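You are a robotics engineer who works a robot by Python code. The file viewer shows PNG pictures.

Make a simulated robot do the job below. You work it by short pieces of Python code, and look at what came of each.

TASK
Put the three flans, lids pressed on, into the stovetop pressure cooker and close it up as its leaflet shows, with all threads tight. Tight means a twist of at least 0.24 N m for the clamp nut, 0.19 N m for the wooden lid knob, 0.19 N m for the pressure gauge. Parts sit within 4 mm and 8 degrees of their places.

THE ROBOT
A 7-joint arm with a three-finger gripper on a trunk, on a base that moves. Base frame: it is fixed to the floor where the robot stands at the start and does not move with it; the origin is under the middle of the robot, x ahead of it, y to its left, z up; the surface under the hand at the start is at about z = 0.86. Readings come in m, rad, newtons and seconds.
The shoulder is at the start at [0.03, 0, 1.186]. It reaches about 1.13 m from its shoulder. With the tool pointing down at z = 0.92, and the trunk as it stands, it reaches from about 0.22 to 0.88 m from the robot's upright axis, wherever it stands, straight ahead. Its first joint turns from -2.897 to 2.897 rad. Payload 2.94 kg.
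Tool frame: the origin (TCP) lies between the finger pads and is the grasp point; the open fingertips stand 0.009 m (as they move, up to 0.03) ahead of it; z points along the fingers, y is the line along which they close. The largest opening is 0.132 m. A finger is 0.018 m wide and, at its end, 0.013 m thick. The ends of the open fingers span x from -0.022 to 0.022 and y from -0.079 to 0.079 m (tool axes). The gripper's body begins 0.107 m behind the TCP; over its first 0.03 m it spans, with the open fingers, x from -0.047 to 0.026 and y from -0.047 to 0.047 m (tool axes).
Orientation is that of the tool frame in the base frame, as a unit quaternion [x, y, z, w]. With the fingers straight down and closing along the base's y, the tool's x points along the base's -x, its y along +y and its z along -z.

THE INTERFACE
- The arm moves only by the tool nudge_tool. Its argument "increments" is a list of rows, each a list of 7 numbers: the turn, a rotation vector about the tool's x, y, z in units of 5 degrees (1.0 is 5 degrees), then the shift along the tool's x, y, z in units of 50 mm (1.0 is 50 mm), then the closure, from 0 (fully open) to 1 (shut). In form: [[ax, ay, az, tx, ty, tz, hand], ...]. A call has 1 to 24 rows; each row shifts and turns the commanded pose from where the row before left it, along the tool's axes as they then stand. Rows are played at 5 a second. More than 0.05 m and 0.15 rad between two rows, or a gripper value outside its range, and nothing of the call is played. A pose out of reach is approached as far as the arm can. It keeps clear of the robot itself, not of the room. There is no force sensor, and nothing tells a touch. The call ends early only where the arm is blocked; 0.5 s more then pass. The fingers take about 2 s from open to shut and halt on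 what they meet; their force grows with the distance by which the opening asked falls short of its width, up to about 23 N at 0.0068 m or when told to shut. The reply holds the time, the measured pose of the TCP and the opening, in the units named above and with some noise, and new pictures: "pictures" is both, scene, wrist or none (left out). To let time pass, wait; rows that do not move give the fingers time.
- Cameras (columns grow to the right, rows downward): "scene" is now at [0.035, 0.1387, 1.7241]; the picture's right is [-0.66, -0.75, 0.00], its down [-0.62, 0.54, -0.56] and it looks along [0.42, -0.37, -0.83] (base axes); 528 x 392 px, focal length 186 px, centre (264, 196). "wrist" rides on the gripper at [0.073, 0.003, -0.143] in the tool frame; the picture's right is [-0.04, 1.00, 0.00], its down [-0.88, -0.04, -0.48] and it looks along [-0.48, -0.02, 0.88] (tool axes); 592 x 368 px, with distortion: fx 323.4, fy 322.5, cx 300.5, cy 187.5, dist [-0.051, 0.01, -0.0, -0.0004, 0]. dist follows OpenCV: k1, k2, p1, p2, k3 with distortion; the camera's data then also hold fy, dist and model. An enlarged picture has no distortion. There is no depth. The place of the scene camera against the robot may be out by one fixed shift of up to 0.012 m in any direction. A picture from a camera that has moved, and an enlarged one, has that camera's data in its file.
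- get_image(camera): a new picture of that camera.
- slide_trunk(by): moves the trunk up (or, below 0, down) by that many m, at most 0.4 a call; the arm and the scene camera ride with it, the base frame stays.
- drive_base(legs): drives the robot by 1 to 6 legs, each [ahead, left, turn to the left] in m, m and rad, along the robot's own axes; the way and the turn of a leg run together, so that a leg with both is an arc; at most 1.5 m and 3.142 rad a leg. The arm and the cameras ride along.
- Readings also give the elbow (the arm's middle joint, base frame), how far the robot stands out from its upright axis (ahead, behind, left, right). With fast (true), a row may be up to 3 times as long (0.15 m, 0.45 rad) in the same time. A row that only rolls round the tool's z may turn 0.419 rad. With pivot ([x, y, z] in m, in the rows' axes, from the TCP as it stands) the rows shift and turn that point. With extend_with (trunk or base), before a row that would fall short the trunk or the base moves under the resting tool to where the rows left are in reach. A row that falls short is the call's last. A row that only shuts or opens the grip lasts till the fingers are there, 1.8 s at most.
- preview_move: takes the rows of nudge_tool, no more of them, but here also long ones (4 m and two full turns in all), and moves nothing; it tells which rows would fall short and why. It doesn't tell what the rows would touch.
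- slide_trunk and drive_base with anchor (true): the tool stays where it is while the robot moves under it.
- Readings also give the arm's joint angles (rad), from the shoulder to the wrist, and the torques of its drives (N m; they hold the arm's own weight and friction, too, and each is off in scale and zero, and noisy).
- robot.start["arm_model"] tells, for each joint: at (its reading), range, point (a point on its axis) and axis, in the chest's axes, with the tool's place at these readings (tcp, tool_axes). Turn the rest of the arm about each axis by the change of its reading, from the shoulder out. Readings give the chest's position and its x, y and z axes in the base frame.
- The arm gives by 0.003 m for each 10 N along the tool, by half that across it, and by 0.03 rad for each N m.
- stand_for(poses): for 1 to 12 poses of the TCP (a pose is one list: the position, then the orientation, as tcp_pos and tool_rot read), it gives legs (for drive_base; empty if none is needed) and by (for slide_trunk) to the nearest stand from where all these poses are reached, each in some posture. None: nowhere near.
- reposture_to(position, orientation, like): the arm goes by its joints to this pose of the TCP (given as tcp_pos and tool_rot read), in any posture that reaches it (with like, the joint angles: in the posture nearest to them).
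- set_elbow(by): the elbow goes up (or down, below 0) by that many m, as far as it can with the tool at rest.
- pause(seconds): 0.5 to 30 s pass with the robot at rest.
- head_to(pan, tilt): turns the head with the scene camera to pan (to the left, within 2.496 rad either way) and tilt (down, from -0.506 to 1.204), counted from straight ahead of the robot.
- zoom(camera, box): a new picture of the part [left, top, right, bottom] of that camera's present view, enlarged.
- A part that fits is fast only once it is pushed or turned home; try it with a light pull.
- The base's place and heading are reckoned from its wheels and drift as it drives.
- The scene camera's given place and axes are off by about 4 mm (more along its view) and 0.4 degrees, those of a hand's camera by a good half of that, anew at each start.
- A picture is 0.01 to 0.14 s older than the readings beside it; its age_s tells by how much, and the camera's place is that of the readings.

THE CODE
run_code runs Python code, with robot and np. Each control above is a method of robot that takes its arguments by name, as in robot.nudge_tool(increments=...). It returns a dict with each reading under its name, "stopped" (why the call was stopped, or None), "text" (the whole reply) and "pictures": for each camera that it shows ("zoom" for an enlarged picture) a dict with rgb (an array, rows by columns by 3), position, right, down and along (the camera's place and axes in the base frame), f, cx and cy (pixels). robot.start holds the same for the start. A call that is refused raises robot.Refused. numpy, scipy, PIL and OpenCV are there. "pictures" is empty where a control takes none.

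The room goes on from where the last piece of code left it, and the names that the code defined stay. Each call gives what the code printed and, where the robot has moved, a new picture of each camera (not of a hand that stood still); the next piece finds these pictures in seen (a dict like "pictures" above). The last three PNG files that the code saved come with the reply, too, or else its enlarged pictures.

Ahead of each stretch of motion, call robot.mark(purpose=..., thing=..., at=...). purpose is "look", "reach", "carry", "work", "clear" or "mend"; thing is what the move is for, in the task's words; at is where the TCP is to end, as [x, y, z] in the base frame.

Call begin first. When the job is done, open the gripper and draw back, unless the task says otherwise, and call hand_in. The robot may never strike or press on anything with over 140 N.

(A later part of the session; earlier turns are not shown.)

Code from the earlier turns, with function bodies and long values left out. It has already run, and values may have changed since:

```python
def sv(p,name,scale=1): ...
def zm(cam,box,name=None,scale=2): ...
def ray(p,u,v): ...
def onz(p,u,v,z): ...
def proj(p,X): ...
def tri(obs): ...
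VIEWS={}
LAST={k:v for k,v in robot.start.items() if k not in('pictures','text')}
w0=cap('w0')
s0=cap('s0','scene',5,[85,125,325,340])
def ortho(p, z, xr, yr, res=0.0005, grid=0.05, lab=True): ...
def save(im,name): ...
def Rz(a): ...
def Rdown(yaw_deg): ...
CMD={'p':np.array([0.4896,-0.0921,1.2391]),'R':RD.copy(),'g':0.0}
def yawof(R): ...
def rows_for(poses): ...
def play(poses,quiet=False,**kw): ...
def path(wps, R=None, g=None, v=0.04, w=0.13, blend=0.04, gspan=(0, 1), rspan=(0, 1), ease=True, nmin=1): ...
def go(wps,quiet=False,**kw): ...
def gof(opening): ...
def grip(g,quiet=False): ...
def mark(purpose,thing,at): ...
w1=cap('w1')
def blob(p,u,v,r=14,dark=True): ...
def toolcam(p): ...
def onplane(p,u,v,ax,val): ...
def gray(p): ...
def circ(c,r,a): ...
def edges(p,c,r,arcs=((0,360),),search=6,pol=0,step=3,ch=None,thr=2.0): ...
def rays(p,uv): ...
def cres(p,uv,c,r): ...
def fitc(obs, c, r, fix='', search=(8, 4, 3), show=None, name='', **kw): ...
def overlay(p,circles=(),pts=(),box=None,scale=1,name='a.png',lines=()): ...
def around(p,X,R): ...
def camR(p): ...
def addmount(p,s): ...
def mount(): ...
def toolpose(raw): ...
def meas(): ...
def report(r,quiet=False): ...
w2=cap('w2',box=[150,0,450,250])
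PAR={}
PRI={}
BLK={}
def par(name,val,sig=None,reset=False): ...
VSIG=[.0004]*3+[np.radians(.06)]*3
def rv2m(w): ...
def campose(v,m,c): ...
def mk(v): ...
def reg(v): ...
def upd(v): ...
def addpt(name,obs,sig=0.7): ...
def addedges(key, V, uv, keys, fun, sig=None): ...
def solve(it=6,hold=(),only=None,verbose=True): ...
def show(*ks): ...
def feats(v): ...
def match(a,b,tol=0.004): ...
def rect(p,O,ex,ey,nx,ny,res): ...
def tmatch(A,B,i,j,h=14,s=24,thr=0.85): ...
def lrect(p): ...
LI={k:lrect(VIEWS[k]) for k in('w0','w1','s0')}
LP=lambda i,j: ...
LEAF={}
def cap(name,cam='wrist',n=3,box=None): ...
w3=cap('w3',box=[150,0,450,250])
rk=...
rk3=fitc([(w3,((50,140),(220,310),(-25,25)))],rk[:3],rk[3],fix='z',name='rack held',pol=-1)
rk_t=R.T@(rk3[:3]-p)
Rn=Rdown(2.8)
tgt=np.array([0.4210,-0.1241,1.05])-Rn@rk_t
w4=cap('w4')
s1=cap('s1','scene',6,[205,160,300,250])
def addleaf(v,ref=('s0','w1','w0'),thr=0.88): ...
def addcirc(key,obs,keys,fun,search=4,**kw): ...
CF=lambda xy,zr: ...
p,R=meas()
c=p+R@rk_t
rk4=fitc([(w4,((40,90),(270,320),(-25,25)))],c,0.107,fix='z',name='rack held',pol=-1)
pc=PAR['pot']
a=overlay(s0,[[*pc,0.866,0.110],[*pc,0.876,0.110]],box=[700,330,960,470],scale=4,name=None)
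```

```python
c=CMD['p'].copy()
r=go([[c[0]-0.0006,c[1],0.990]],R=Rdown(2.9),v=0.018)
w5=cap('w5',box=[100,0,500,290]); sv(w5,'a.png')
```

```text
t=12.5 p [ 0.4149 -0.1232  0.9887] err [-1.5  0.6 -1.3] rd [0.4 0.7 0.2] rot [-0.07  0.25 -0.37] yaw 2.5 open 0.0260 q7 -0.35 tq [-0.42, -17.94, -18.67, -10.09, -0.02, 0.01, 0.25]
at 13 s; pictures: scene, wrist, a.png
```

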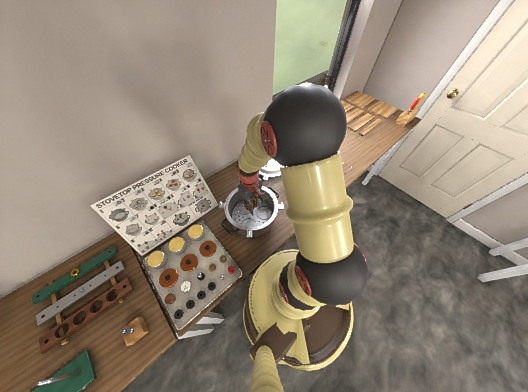

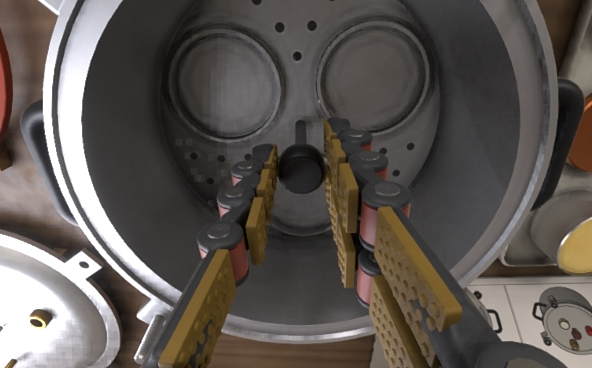

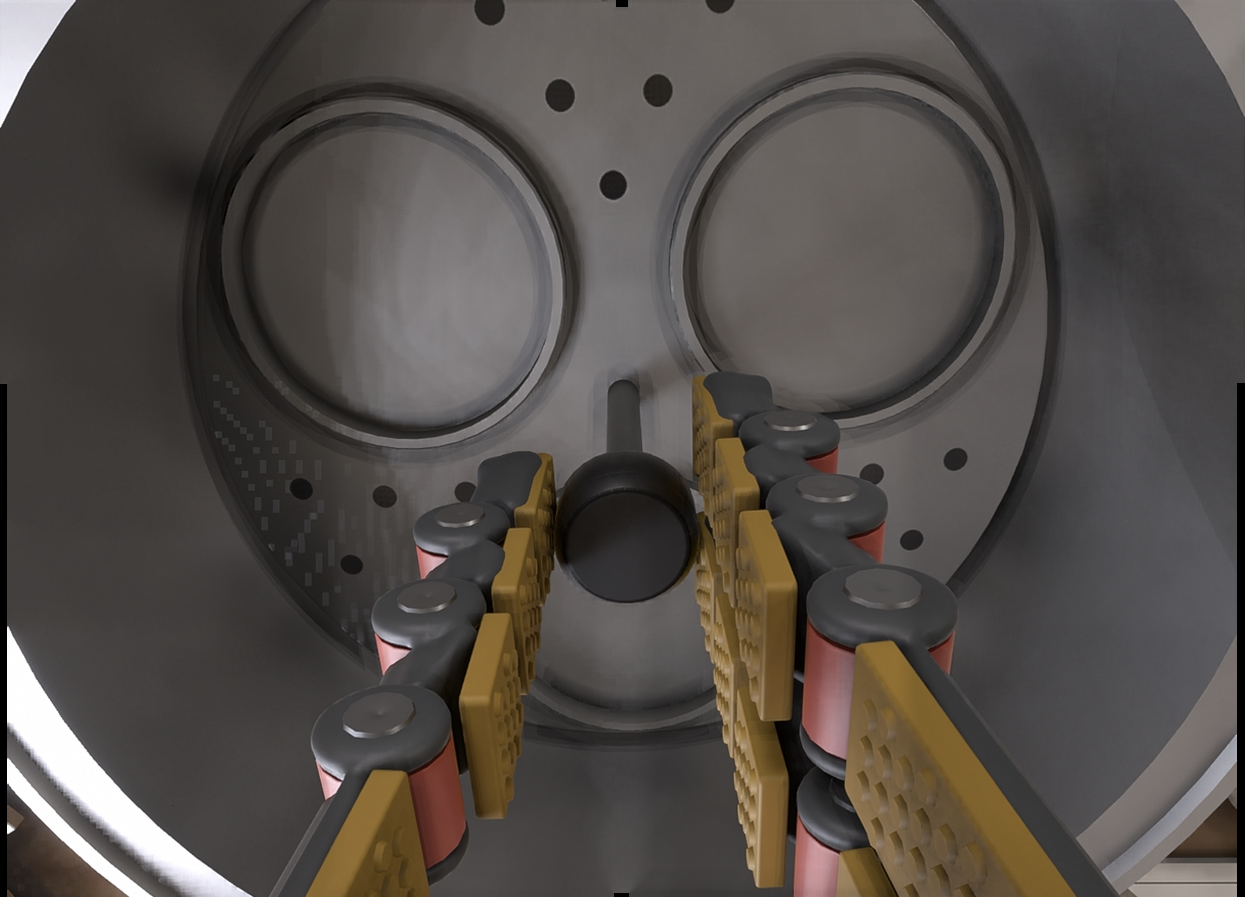

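```python
w5=cap('w5')
AM=robot.start['arm_model']
def fk(s,q=None):
    q=np.array(s['joint angles']) if q is None else q
    C=np.array(s['chest axes']).T; c0=np.array(s['chest position']); R=np.eye(3); t=np.zeros(3); pts=[];axs=[];Ts=[]
    for i in range(7):
        a=np.array(AM['axis'][i]); a=a/np.linalg.norm(a); o=np.array(AM['point'][i]); pts.append(C@(R@o+t)+c0); axs.append(C@R@a)
        Q=rv2m(a*(q[i]-AM['at'][i])); t=R@(o-Q@o)+t; R=R@Q; Ts.append((C@R,C@t+c0))
    tcp=C@(R@np.array(AM['tcp'])+t)+c0
    return tcp,np.array(pts),np.array(axs),Ts
def jac(s):
    tcp,P,A,_=fk(s); return np.vstack([np.cross(A,tcp-P).T,A.T])
def dforce(s0_,s1_):
    # change of the outer force on the tool between two near readings
    J=jac(s1_)[:3]; d=np.array(s1_['joint torques'])-np.array(s0_['joint torques']); w=np.array([1,.6,.8,1,2,2,0])
    return -np.linalg.lstsq(J.T*w[:,None],d*w,rcond=None)[0]
print(fk(LAST)[0],jac(LAST)[:3])
def creep(dz,n,stop=7.0,dxy=(0,0)):
    ref=dict(LAST)
    for i in range(n):
        r=play([(CMD['p']+np.array([dxy[0]*(i==0),dxy[1]*(i==0),dz]),CMD['R'],CMD['g'])]); F=dforce(ref,LAST); print('   dF',np.round(F,1))
        if F[2]>stop or r['stopped']: break
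creep(-0.003,3,dxy=(0.001,0))
```

```text
[ 0.4124 -0.123   0.9922] [[-0.1222 -0.1852 -0.3978 -0.5605  0.0449 -0.2555 -0.0001]
 [-0.3814  0.0593  0.1271  0.179   0.1421  0.0809 -0.    ]
 [-0.0002 -0.4005 -0.4133 -0.2631 -0.0002  0.0004  0.    ]]
t=13.1 p [ 0.4181 -0.1239  0.987 ] err [ 0.7 -0.1  0. ] rd [-0.7  1.3 -0.2] rot [-0.01  0.34 -0.41] yaw 2.5 open 0.0260 q7 -0.35 tq [1.04, -18.26, -18.9, -9.92, 0.06, 0.05, 0.15] 
   dF [ 1.   2.  -0.7]
t=13.7 p [ 0.4164 -0.1236  0.9828] err [-1.1  0.3 -1.2] rd [0.2 1.3 0.7] rot [-0.11  0.32 -0.47] yaw 2.4 open 0.0260 q7 -0.35 tq [0.17, -18.45, -19.11, -10.34, -0.11, 0.15, 0.37] 
   dF [ 0.8  1.  -1.6]
t=14.3 p [ 0.4179 -0.1241  0.9817] err [ 0.4 -0.2  0.7] rd [-0.5 -1.1  1.3] rot [ 0.01 -0.14 -0.16] yaw 2.7 open 0.0260 q7 -0.36 tq [0.35, -16.73, -16.01, -8.37, -0.05, 0.08, 0.22] 
   dF [1.  1.1 4.9]
at 14 s; pictures: scene, wrist, 141_zoom.png, 142_zoom.png, 143_zoom.png
```

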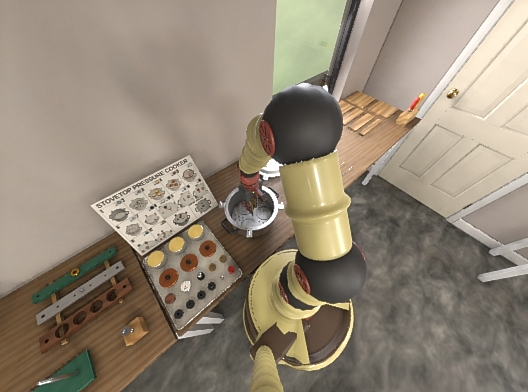

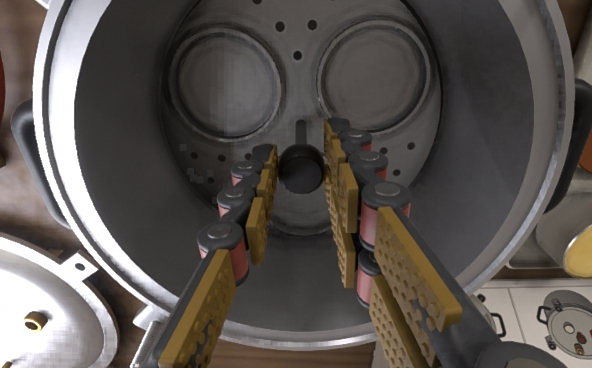

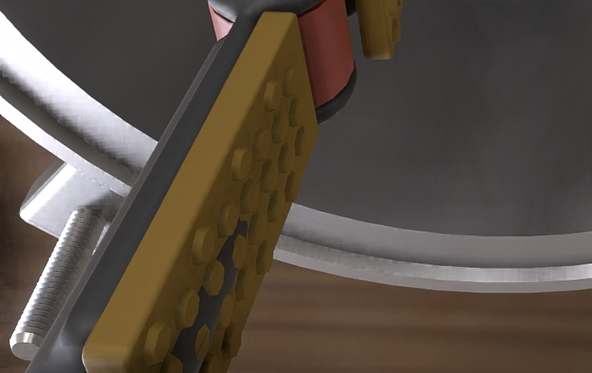

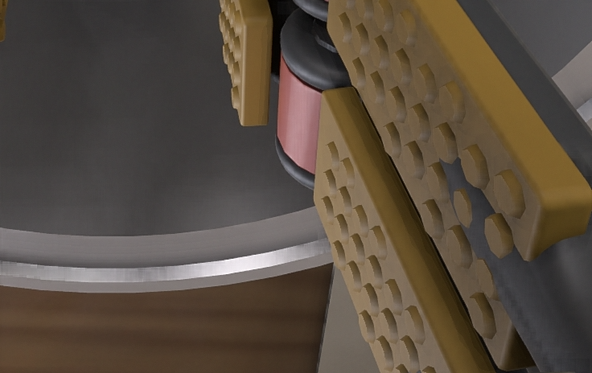

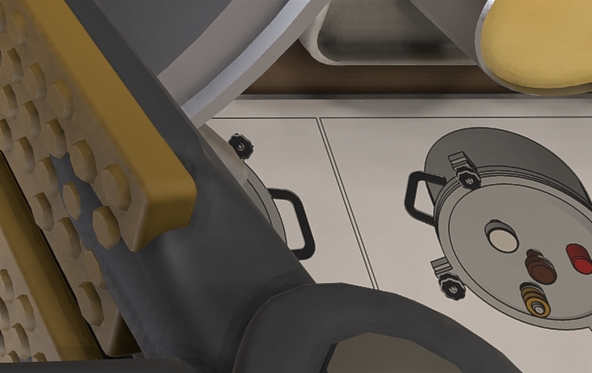

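```python
mark('clear','rack (trivet)',CMD['p']+[0,0,0.09])
grip(gof(0.05))
VSIG[:]=[.0007]*3+[np.radians(.07)]*3
for k in PRI:
    if k.startswith('v_'): PRI[k]=(np.zeros(6),np.array(VSIG))
w6=cap('w6')
print(addleaf('w6'),addleaf('w5'))
solve()
for sr in (10,4,3):
    for V in (w5,w6): print(addcirc('pot_in',[(V,((-130,-30),(-15,15),(35,130)))],['pot','pot_in'],CF,sr,pol=1),addcirc('pot_out',[(V,((-115,-52),(-15,15),(55,110)))],['pot','pot_out'],CF,sr,pol=-1))
    solve()
show('mw','ms','v_w0','v_w4','v_w5','v_w6','pot','pot_in','pot_out')
overlay(w6,[CF(PAR['pot'],PAR['pot_in']),CF(PAR['pot'],PAR['pot_out'])],name='a.png')
```

```text
t=15.6 p [ 0.4162 -0.1237  0.9795] err [-1.3  0.1 -1.5] rd [-1.3  0.2 -0. ] rot [-0.04 -0.09 -0.09] yaw 2.8 open 0.0502 q7 -0.36 tq [-0.1, -16.92, -17.7, -9.59, 0.02, 0.16, 0.3] 
3 5
BA n 360 rms 0.27 it 6
[66] [48]
[64] [45]
BA n 360 rms 0.41 it 6
[65] [46]
[62] [47]
BA n 360 rms 0.33 it 6
[65] [46]
[62] [47]
BA n 360 rms 0.33 it 6
mw [-0.53 -1.15  1.42] [0.06  0.224 0.182] sd [2.13 2.13 2.44] [0.05  0.076 0.113]
ms [ -2.75  -8.19 -12.27] [-0.066  0.382 -0.095] sd [2.83 2.65 2.93] [0.114 0.13  0.126]
v_w0 [ 0.42  0.2  -0.79] [-0.043 -0.     0.007] sd [0.39 0.45 0.44] [0.048 0.04  0.036]
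v_w4 [-0.23  0.22  0.03] [-0.047 -0.01  -0.023] sd [0.39 0.45 0.36] [0.052 0.04  0.04 ]
v_w5 [ 0.36  0.56 -0.07] [ 0.062 -0.024  0.029] sd [0.38 0.42 0.34] [0.047 0.041 0.039]
v_w6 [-0.67 -0.03 -0.14] [-0.001  0.005  0.027] sd [0.38 0.43 0.35] [0.047 0.042 0.041]
pot [ 0.4179 -0.1231] sd mm [2.21 2.15]
pot_in [0.9818 0.1105] sd mm [2.44 0.24]
pot_out [0.9848 0.1265] sd mm [2.44 0.27]
at 16 s; pictures: scene, wrist, a.png
```

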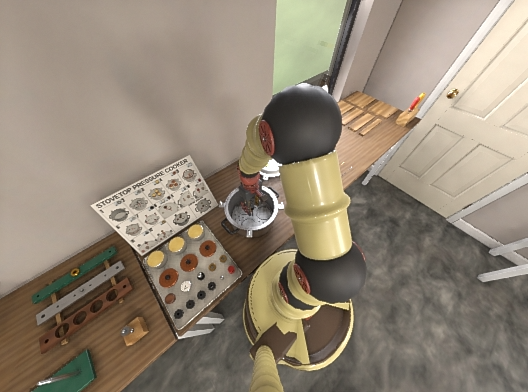

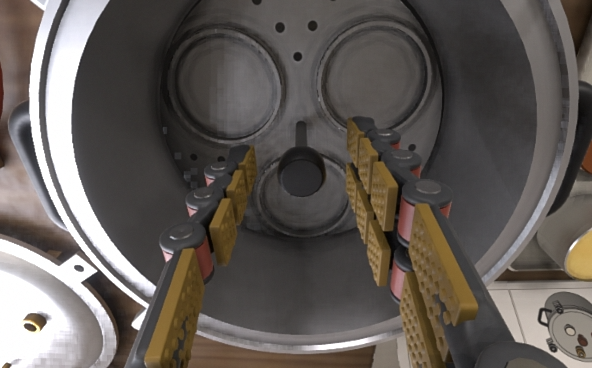

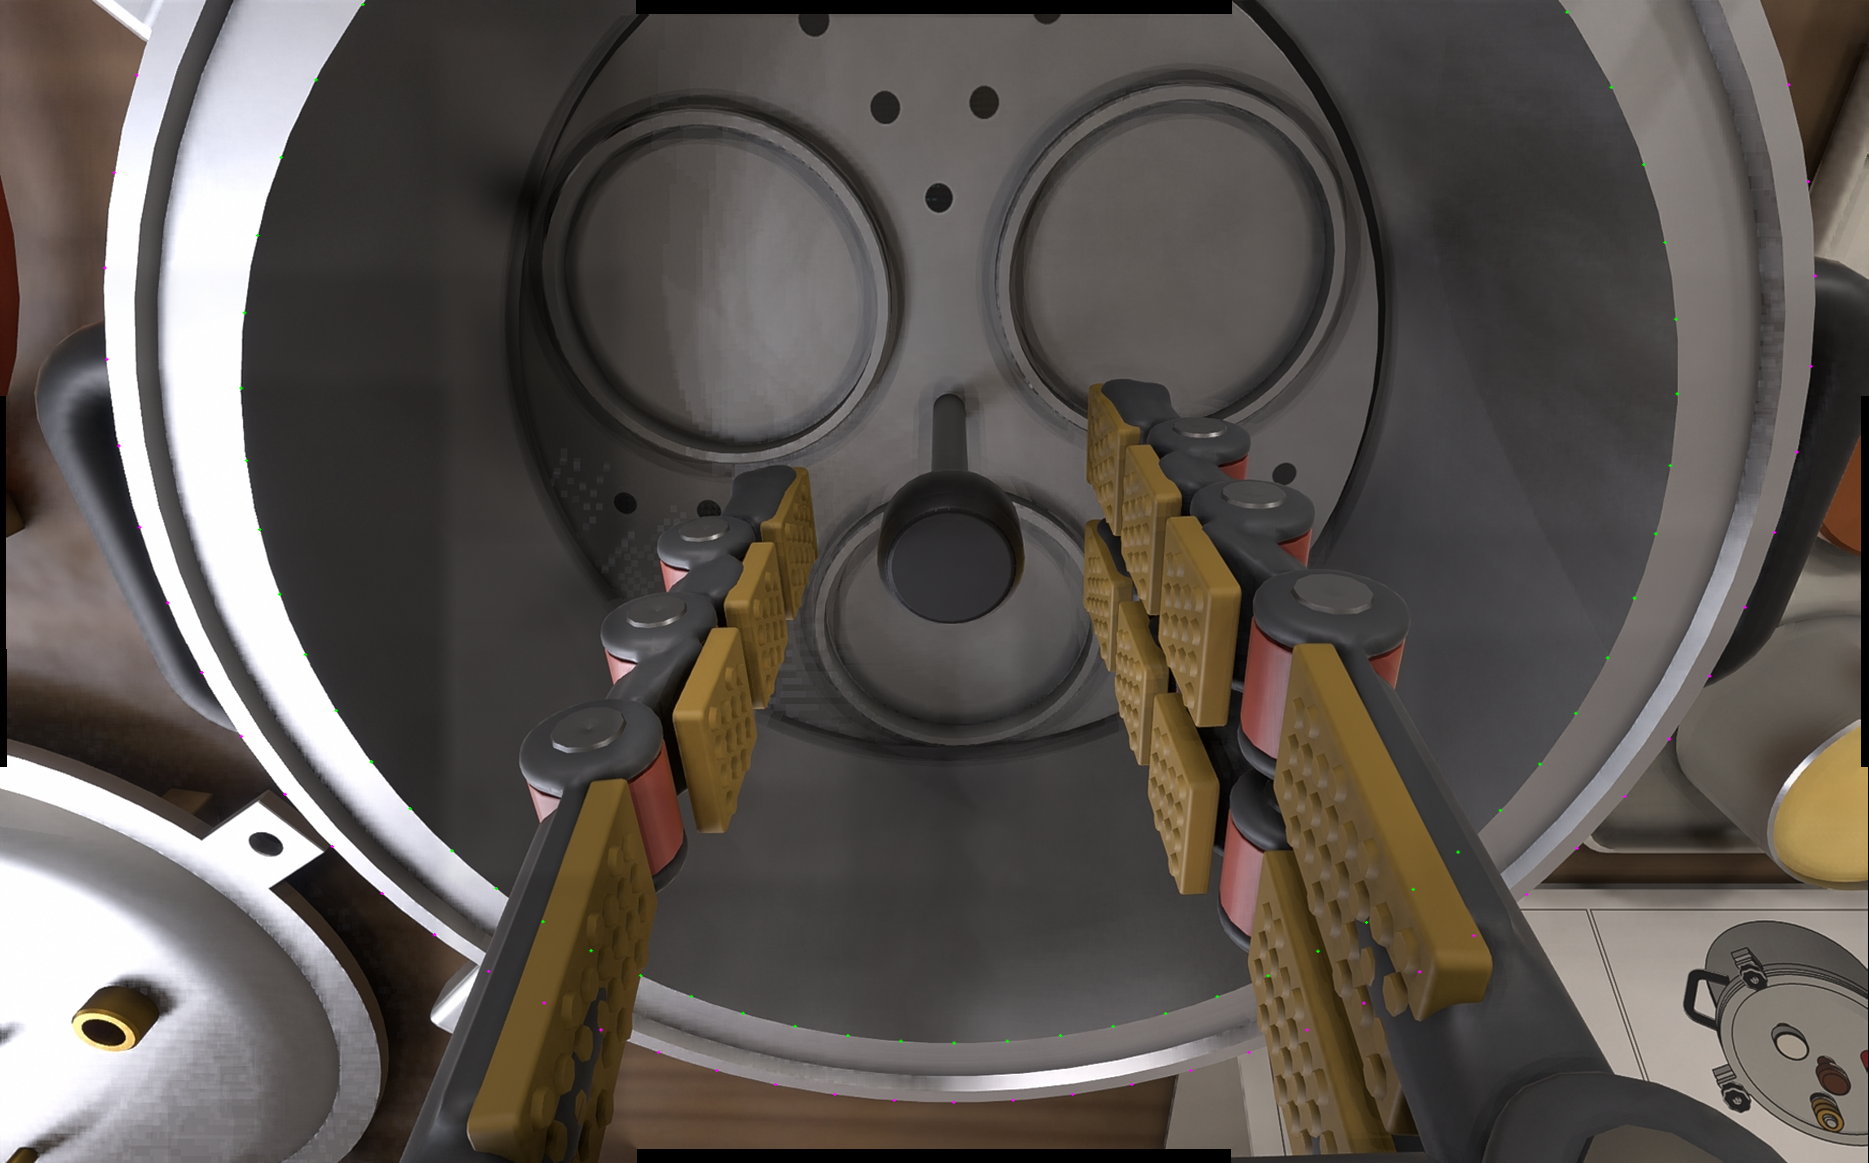

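```python
par('rack0',[0.6838,-0.1565,0.878,0.0]); par('rack1',[0.4185,-0.1235,0.884,np.radians(2.7)]); par('rackR',[0.1067]); par('well',[0.0610,0.006,0.0374,0.0400])
def RKF(a,R): return (a[0],a[1],a[2],R[0])
def WF(k,i): return lambda a,w:(a[0]+w[0]*np.cos(a[3]+k*2*np.pi/3),a[1]+w[0]*np.sin(a[3]+k*2*np.pi/3),a[2]+w[1],w[i])
par('hole',[0.050,0.070,0.0110,0.090])
def HF(k,j):
    def f(a,h):
        r,t={0:(h[0],0),1:(h[1],h[2]),2:(h[1],-h[2]),3:(h[3],0)}[j]; an=a[3]+np.pi/3+k*2*np.pi/3
        return np.array([a[0]+r*np.cos(an)-t*np.sin(an),a[1]+r*np.sin(an)+t*np.cos(an),a[2]])
    return f
def addfpt(key,V,uv,keys,fun,sig=0.5):
    def f(m,c,*a):
        P,R=campose(V,m,c); x=R.T@(fun(*a)-P); return np.array([V['f']*x[0]/x[2]+V['cx']-uv[0],V['f']*x[1]/x[2]+V['cy']-uv[1]])/sig
    BLK[(key,V['name'])]=(f,[mk(V),'v_'+V['name'],*keys])
def addholes(V,rk,which):
    for k,j in which:
        X=HF(k,j)(PAR[rk],PAR['hole']); u=proj(V,X); rad=int(0.0055*V['f']/((X-V['position'])@V['along']))+3
        b=blob(V,*u,rad); 
        if np.hypot(*(np.array(b)-u))<rad*0.7: addfpt('%sh%d%d'%(rk,k,j),V,b,[rk,'hole'],HF(k,j))
        else: print('miss',V['name'],k,j)
for k in [k for k in BLK if k[0].startswith('rh')]: del BLK[k]
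addholes(w0,'rack0',[(k,j) for k in range(3) for j in range(4)])
addholes(w1,'rack0',[(1,0),(1,1),(1,2),(1,3),(0,0),(2,0)]); addholes(w2,'rack0',[(1,0),(1,1),(1,2)]); addholes(w6,'rack1',[(1,0),(1,1),(1,2)])
solve(); show('rack0','rack1','hole')
for sr in(4,3):
    print(addcirc('rk0',[(w0,((20,150),(210,340))),(w1,((75,285),(-40,40))),(w2,((50,140),(220,310),(-25,25)))],['rack0','rackR'],RKF,sr,pol=-1))
    print(addcirc('rk1',[(w6,((70,150),(215,240)))],['rack1','rackR'],RKF,sr,pol=-1))
    solve()
show('mw','rack0','rack1','hole','rackR','pot')
Wl=lambda rk:[WF(k,i)(PAR[rk],PAR['well']) for k in range(3) for i in(2,3)]
overlay(w2,Wl('rack0'),name='a.png',scale=1.5)
overlay(w6,Wl('rack1'),box=[480,0,1420,780],name='b.png',scale=1.5)
```

```text
BA n 348 rms 0.32 it 6
rack0 [ 0.6834 -0.1557  0.8761  0.0011] sd mm [2.31 2.22 2.61 2.44]
rack1 [ 0.4181 -0.1244  0.8815  0.0509] sd mm [2.24 2.18 3.   5.29]
hole [0.0498 0.0689 0.0109 0.0897] sd mm [0.16 0.21 0.07 0.27]
[88, 93, 71]
[33]
BA n 349 rms 0.32 it 6
[88, 92, 71]
[34]
BA n 349 rms 0.31 it 6
mw [-0.62 -1.13  1.46] [0.031 0.238 0.176] sd [2.14 2.15 2.46] [0.044 0.071 0.113]
rack0 [ 0.6837 -0.1557  0.876   0.0014] sd mm [2.28 2.22 2.53 2.39]
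rack1 [ 0.4183 -0.1243  0.8818  0.0523] sd mm [2.23 2.15 2.51 2.51]
hole [0.0499 0.0689 0.0109 0.0898] sd mm [0.13 0.17 0.05 0.23]
rackR [0.1067] sd mm [0.24]
pot [ 0.4181 -0.1231] sd mm [2.22 2.15]
at 16 s; pictures: a.png, b.png
```

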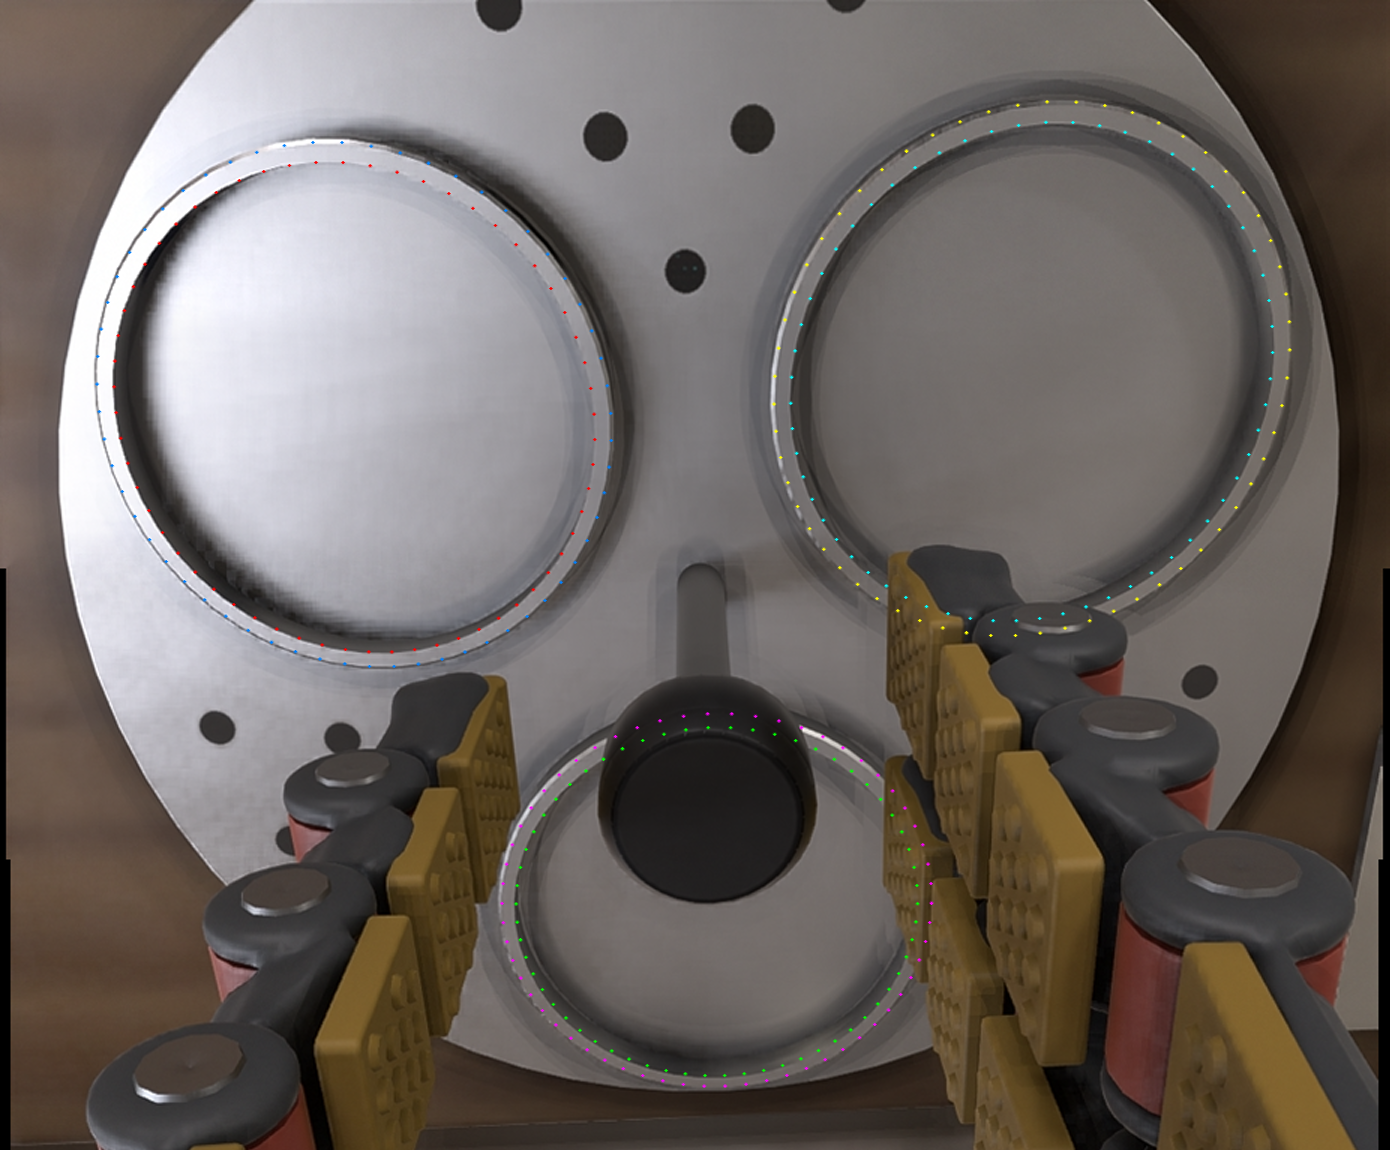

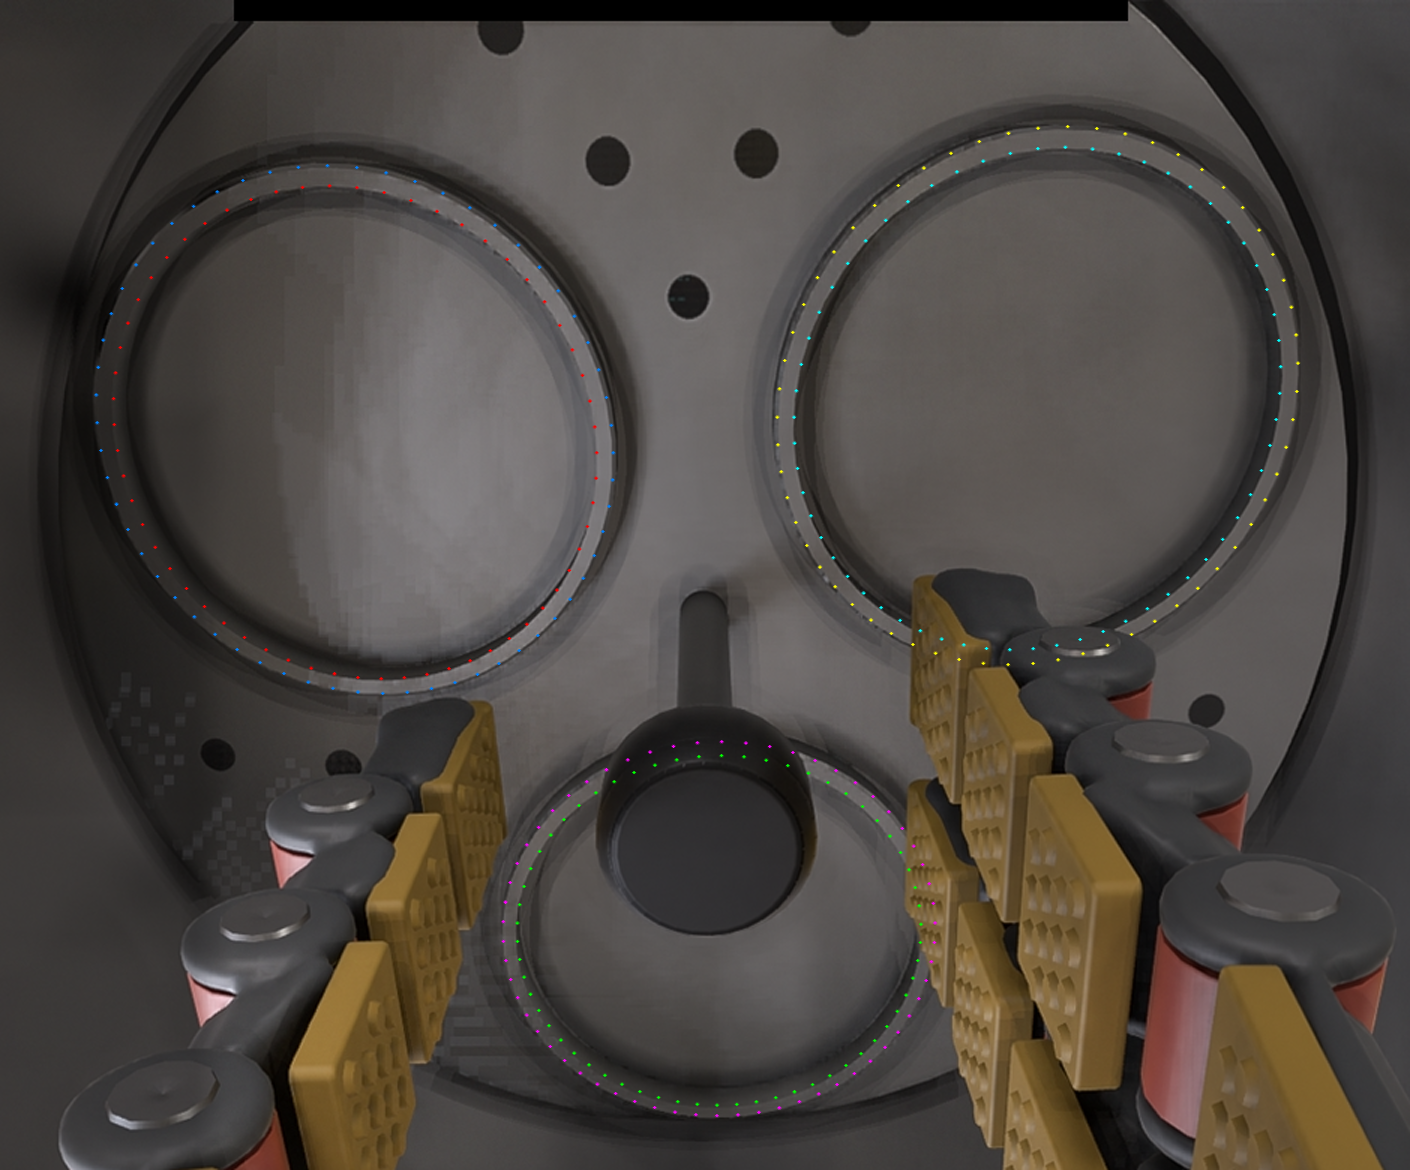

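```python
for sr in(3,2):
    for k in range(3):
        print(addcirc('wl0%d'%k,[w1,(w2,((0,360),) if k else ((-100,100),))],['rack0','well'],WF(k,2),sr,pol=1),addcirc('wl1%d'%k,[(w6,((0,360),) if k else ((-100,100),))],['rack1','well'],WF(k,2),sr,pol=1))
    solve()
show('well','rack1')
for i,(a,b) in enumerate([((1445,290),(552,532)),((1655,280),(457,597)),(None,(352,667))]):
    X=tri([(w0,*a),(s0,*b)])[0] if a else onz(s0,*b,0.912); print(X); par('flan%d'%i,X[:2])
for i,(a,b) in enumerate([((1465,64),(610,611)),((1686,54),(516,682)),(None,(412,760))]):
    X=tri([(w0,*a),(s0,*b)])[0] if a else onz(s0,*b,0.89); print(X); par('flid%d'%i,X[:2])
par('flantop',[0.912,0.0345])
for sr in (8,4,2):
    for i in range(3): print(addcirc('flan%d'%i,[w0,w4,s0],['flan%d'%i,'flantop'],CF,sr,pol=1,ch=[-.5,-.5,1]),end=' ')
    solve()
show('flan0','flan1','flan2','flantop')
cs=[CF(PAR['flan%d'%i],PAR['flantop']) for i in range(3)]
overlay(w4,cs+[[*PAR['flan%d'%i],0.866,0.035] for i in range(2)],box=[1380,380,1869,660],scale=3,name='a.png')
overlay(s0,cs+[[*PAR['flan%d'%i],0.866,0.035] for i in range(3)],box=[280,470,700,830],scale=3,name='b.png')
```

```text
[106, 63] [64]
[107, 107] [107]
[119, 120] [93]
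BA n 353 rms 0.39 it 6
[107, 60] [64]
[107, 105] [105]
[119, 120] [91]
BA n 353 rms 0.29 it 6
well [0.0609 0.0069 0.0373 0.04  ] sd mm [ 0.14  0.1   0.08 50.  ]
rack1 [ 0.4182 -0.1246  0.8818  0.0507] sd mm [2.22 2.15 2.5  2.21]
[0.5175 0.1428 0.909 ]
[0.517  0.2397 0.9106]
[0.5182 0.3371 0.912 ]
[0.4236 0.1418 0.89  ]
[0.4236 0.239  0.8893]
[0.4227 0.3363 0.89  ]
[120, 115, 120] [120, 78, 120] [56, 0, 120] BA n 361 rms 0.53 it 6
[120, 119, 120] [112, 81, 120] [58, 0, 120] BA n 361 rms 0.49 it 6
[120, 120, 120] [120, 82, 120] [59, 0, 120] BA n 361 rms 0.48 it 6
flan0 [0.5196 0.1422] sd mm [2.33 2.24]
flan1 [0.5198 0.2402] sd mm [2.4  2.31]
flan2 [0.5201 0.3384] sd mm [2.49 2.39]
flantop [0.9109 0.0339] sd mm [2.49 0.07]
at 16 s; pictures: a.png, b.png
```

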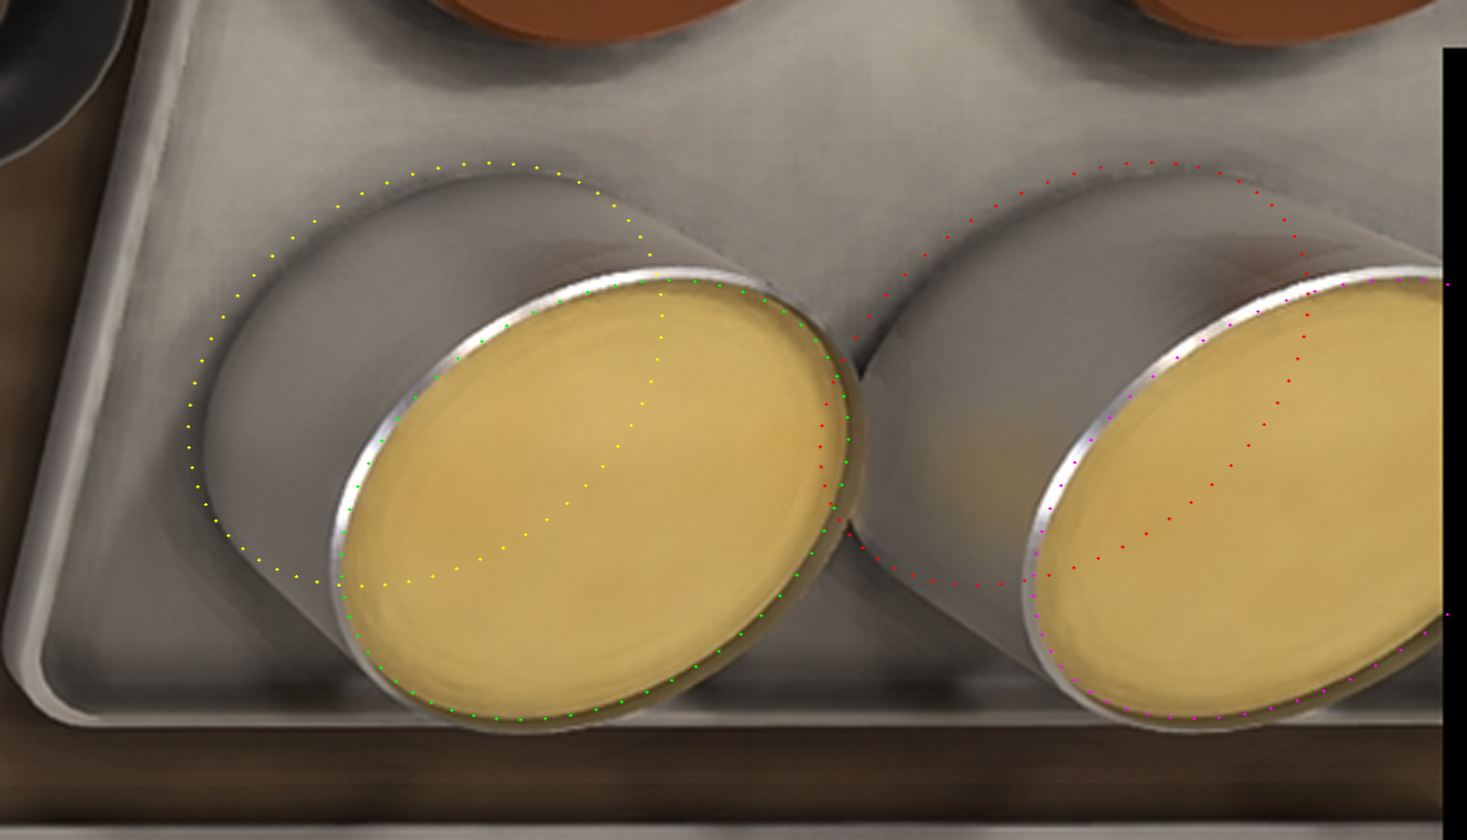

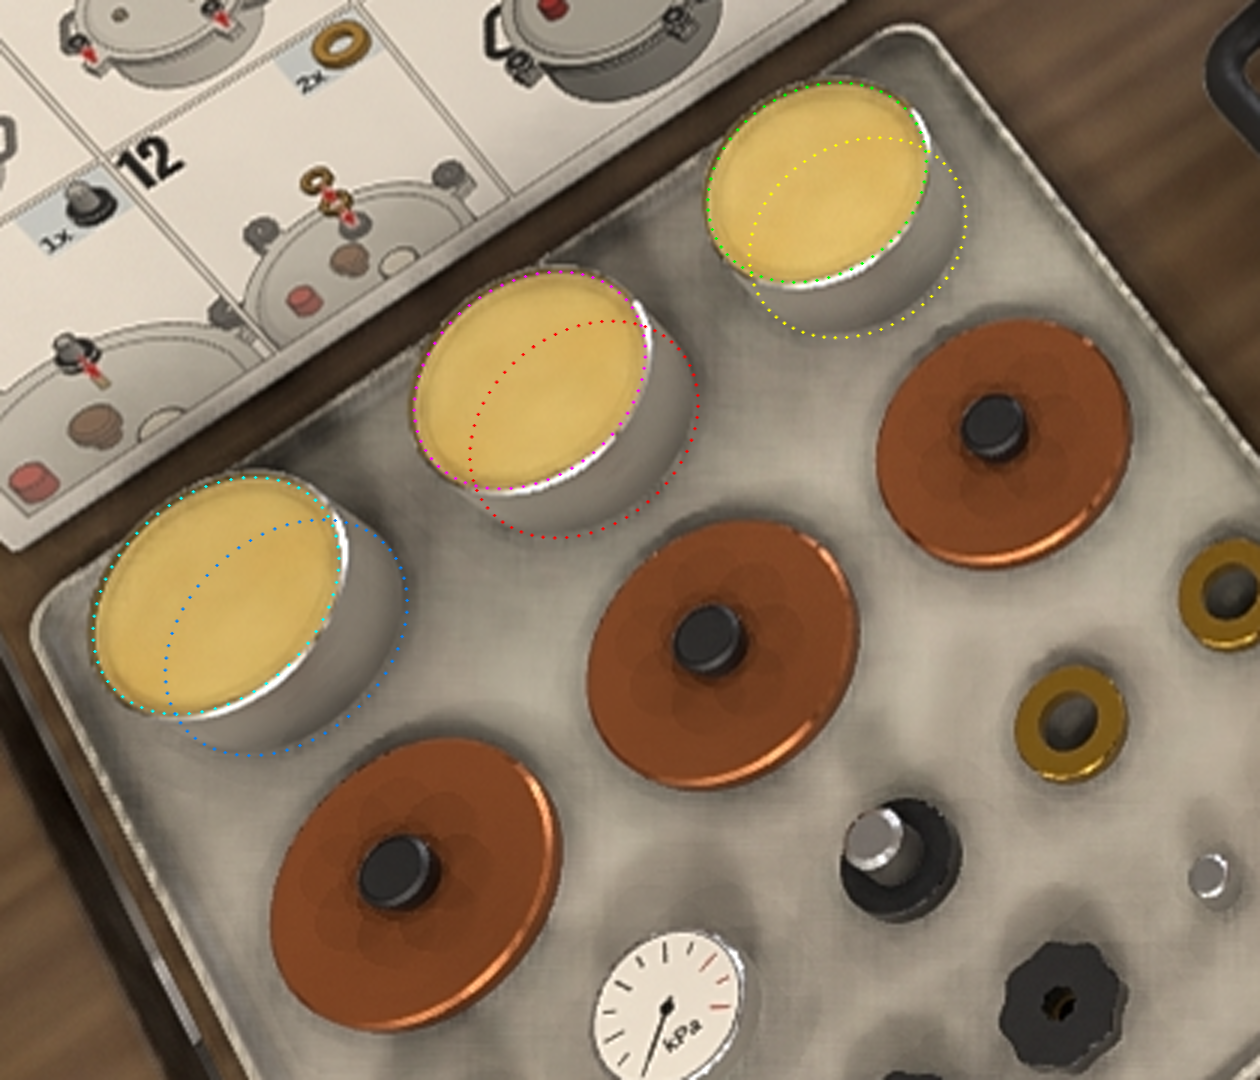

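```python
WY=np.degrees(PAR['rack1'][3]); f=PAR['flan0']
mark('reach','first flan',[f[0],f[1],0.912])
c=CMD['p'].copy()
r=go([[c[0],c[1],1.085],[f[0],f[1],1.085],[f[0],f[1],0.975]],R=Rdown(WY+60),g=gof(0.090),v=0.035,blend=0.05,rspan=(0.15,0.85),gspan=(0.2,0.8))
w7=cap('w7'); 
overlay(w7,[CF(PAR['flan%d'%i],PAR['flantop']) for i in range(3)],name='a.png')
```

```text
t=19.9 p [0.52   0.1405 0.9739] err [ 0.4 -1.6 -1.1] rd [-1.5  1.5 -0.2] rot [ 0.13  0.11 -0.  ] yaw 62.8 open 0.0897 q7 -0.82 tq [0.17, -22.99, -20.22, -10.87, -0.1, -0.01, 0.32]
at 20 s; pictures: scene, wrist, a.png
```

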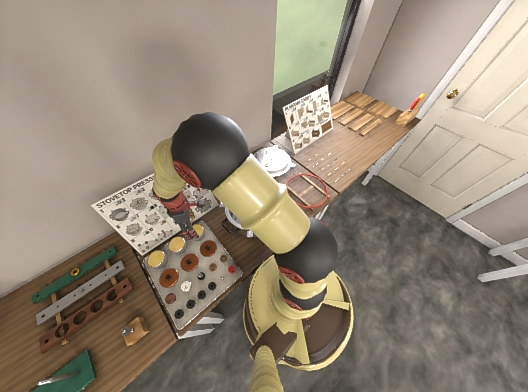

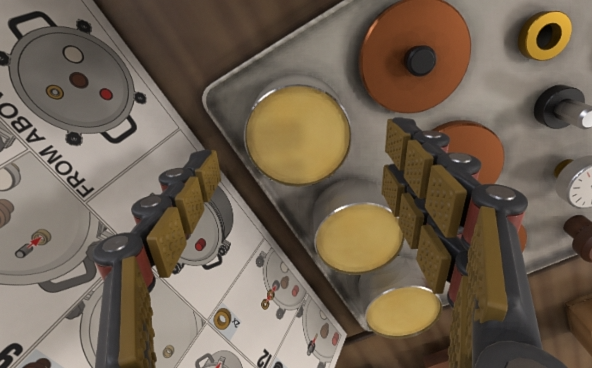

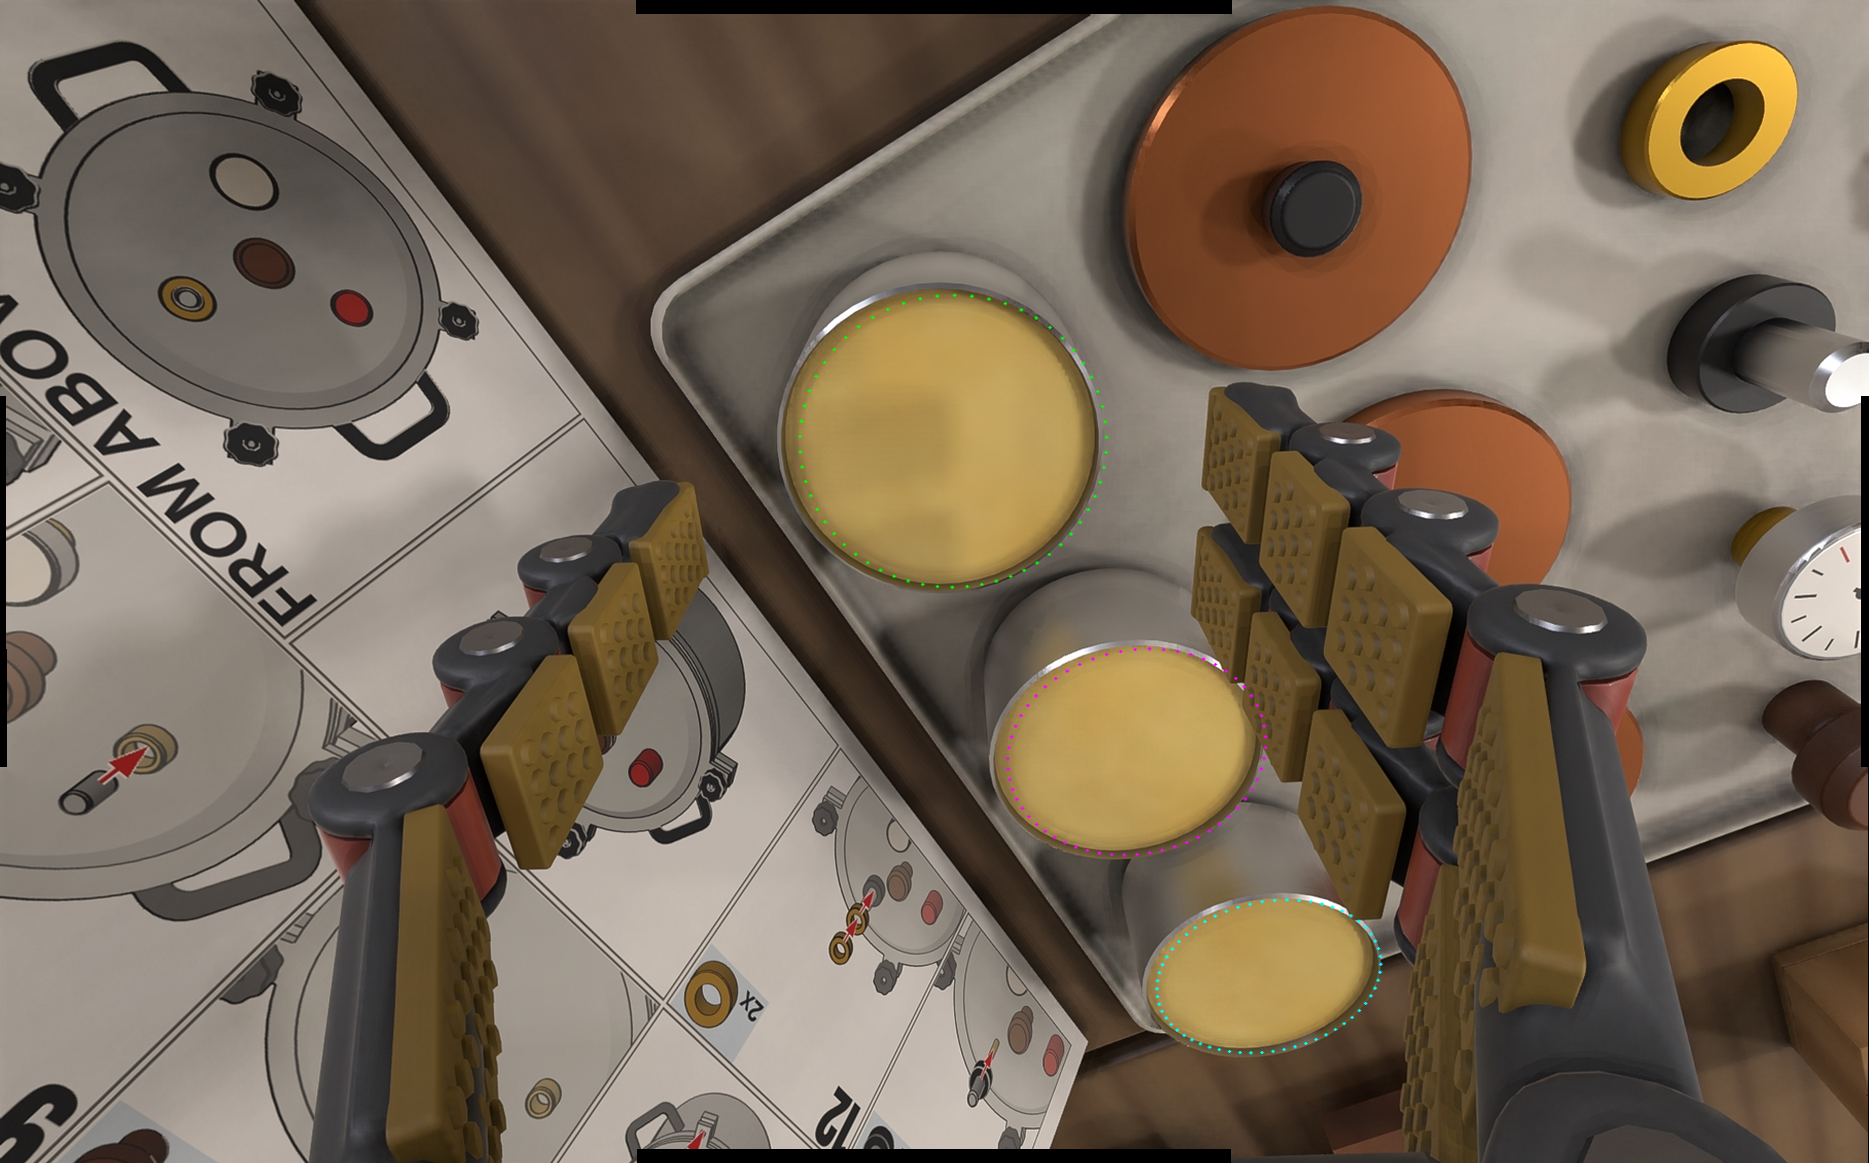

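```python
print(addleaf('w7',thr=0.9)); solve()
YB=dict(pol=1,ch=[-.5,-.5,1])
for k in [k for k in BLK if k[0].startswith('flan')]: del BLK[k]
solve()
show('mw','ms','v_w7','pot','rack1','pot_in')
def nearfar(V,c,half=60,far=False):
    a=np.degrees(np.arctan2(V['position'][1]-c[1],V['position'][0]-c[0]))+(180 if far else 0); return (V,((a-half,a+half),))
par('flantop',[0.912,0.0343],reset=True)
for sr in (12,4,2):
    for i in range(3): print(addcirc('flan%d'%i,[nearfar(V,PAR['flan%d'%i],100) for V in (w0,w4,s0,w7)],['flan%d'%i,'flantop'],CF,sr,**YB),end=' ')
    solve()
show('mw','flan0','flan1','flan2','flantop')
cs=[CF(PAR['flan%d'%i],PAR['flantop']) for i in range(3)]
overlay(w7,cs+[[*PAR['flan%d'%i],0.868,0.0353] for i in range(3)],box=[740,220,1440,1080],scale=1.5,name='a.png')
```

```text
26
BA n 373 rms 0.47 it 6
BA n 365 rms 0.29 it 6
mw [0.68 1.29 3.26] [0.033 0.175 0.226] sd [0.83 1.32 2.15] [0.035 0.066 0.109]
ms [ -5.85  -9.23 -10.96] [-0.058  0.4   -0.028] sd [1.85 2.11 2.43] [0.107 0.127 0.122]
v_w7 [ 0.26 -0.08  0.19] [ 0.024 -0.012  0.006] sd [0.67 0.61 0.47] [0.055 0.061 0.047]
pot [ 0.4212 -0.122 ] sd mm [0.82 0.82]
rack1 [ 0.4214 -0.1233  0.8814  0.0498] sd mm [0.83 0.82 2.48 2.15]
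pot_in [0.9814 0.1105] sd mm [2.43 0.21]
[67, 67, 67, 67] [67, 57, 67, 67] [49, 0, 67, 67] BA n 373 rms 0.39 it 6
[67, 67, 67, 67] [67, 57, 67, 61] [50, 0, 67, 67] BA n 373 rms 0.35 it 6
[67, 67, 67, 67] [67, 57, 67, 59] [50, 0, 67, 67] BA n 373 rms 0.32 it 6
mw [0.54 1.36 3.26] [0.027 0.169 0.239] sd [0.8  1.31 2.14] [0.034 0.065 0.108]
flan0 [0.5222 0.1428] sd mm [0.88 0.89]
flan1 [0.5223 0.2405] sd mm [0.97 0.96]
flan2 [0.5223 0.3382] sd mm [1.1  1.06]
flantop [0.9119 0.0346] sd mm [2.46 0.07]
at 20 s; pictures: a.png
```

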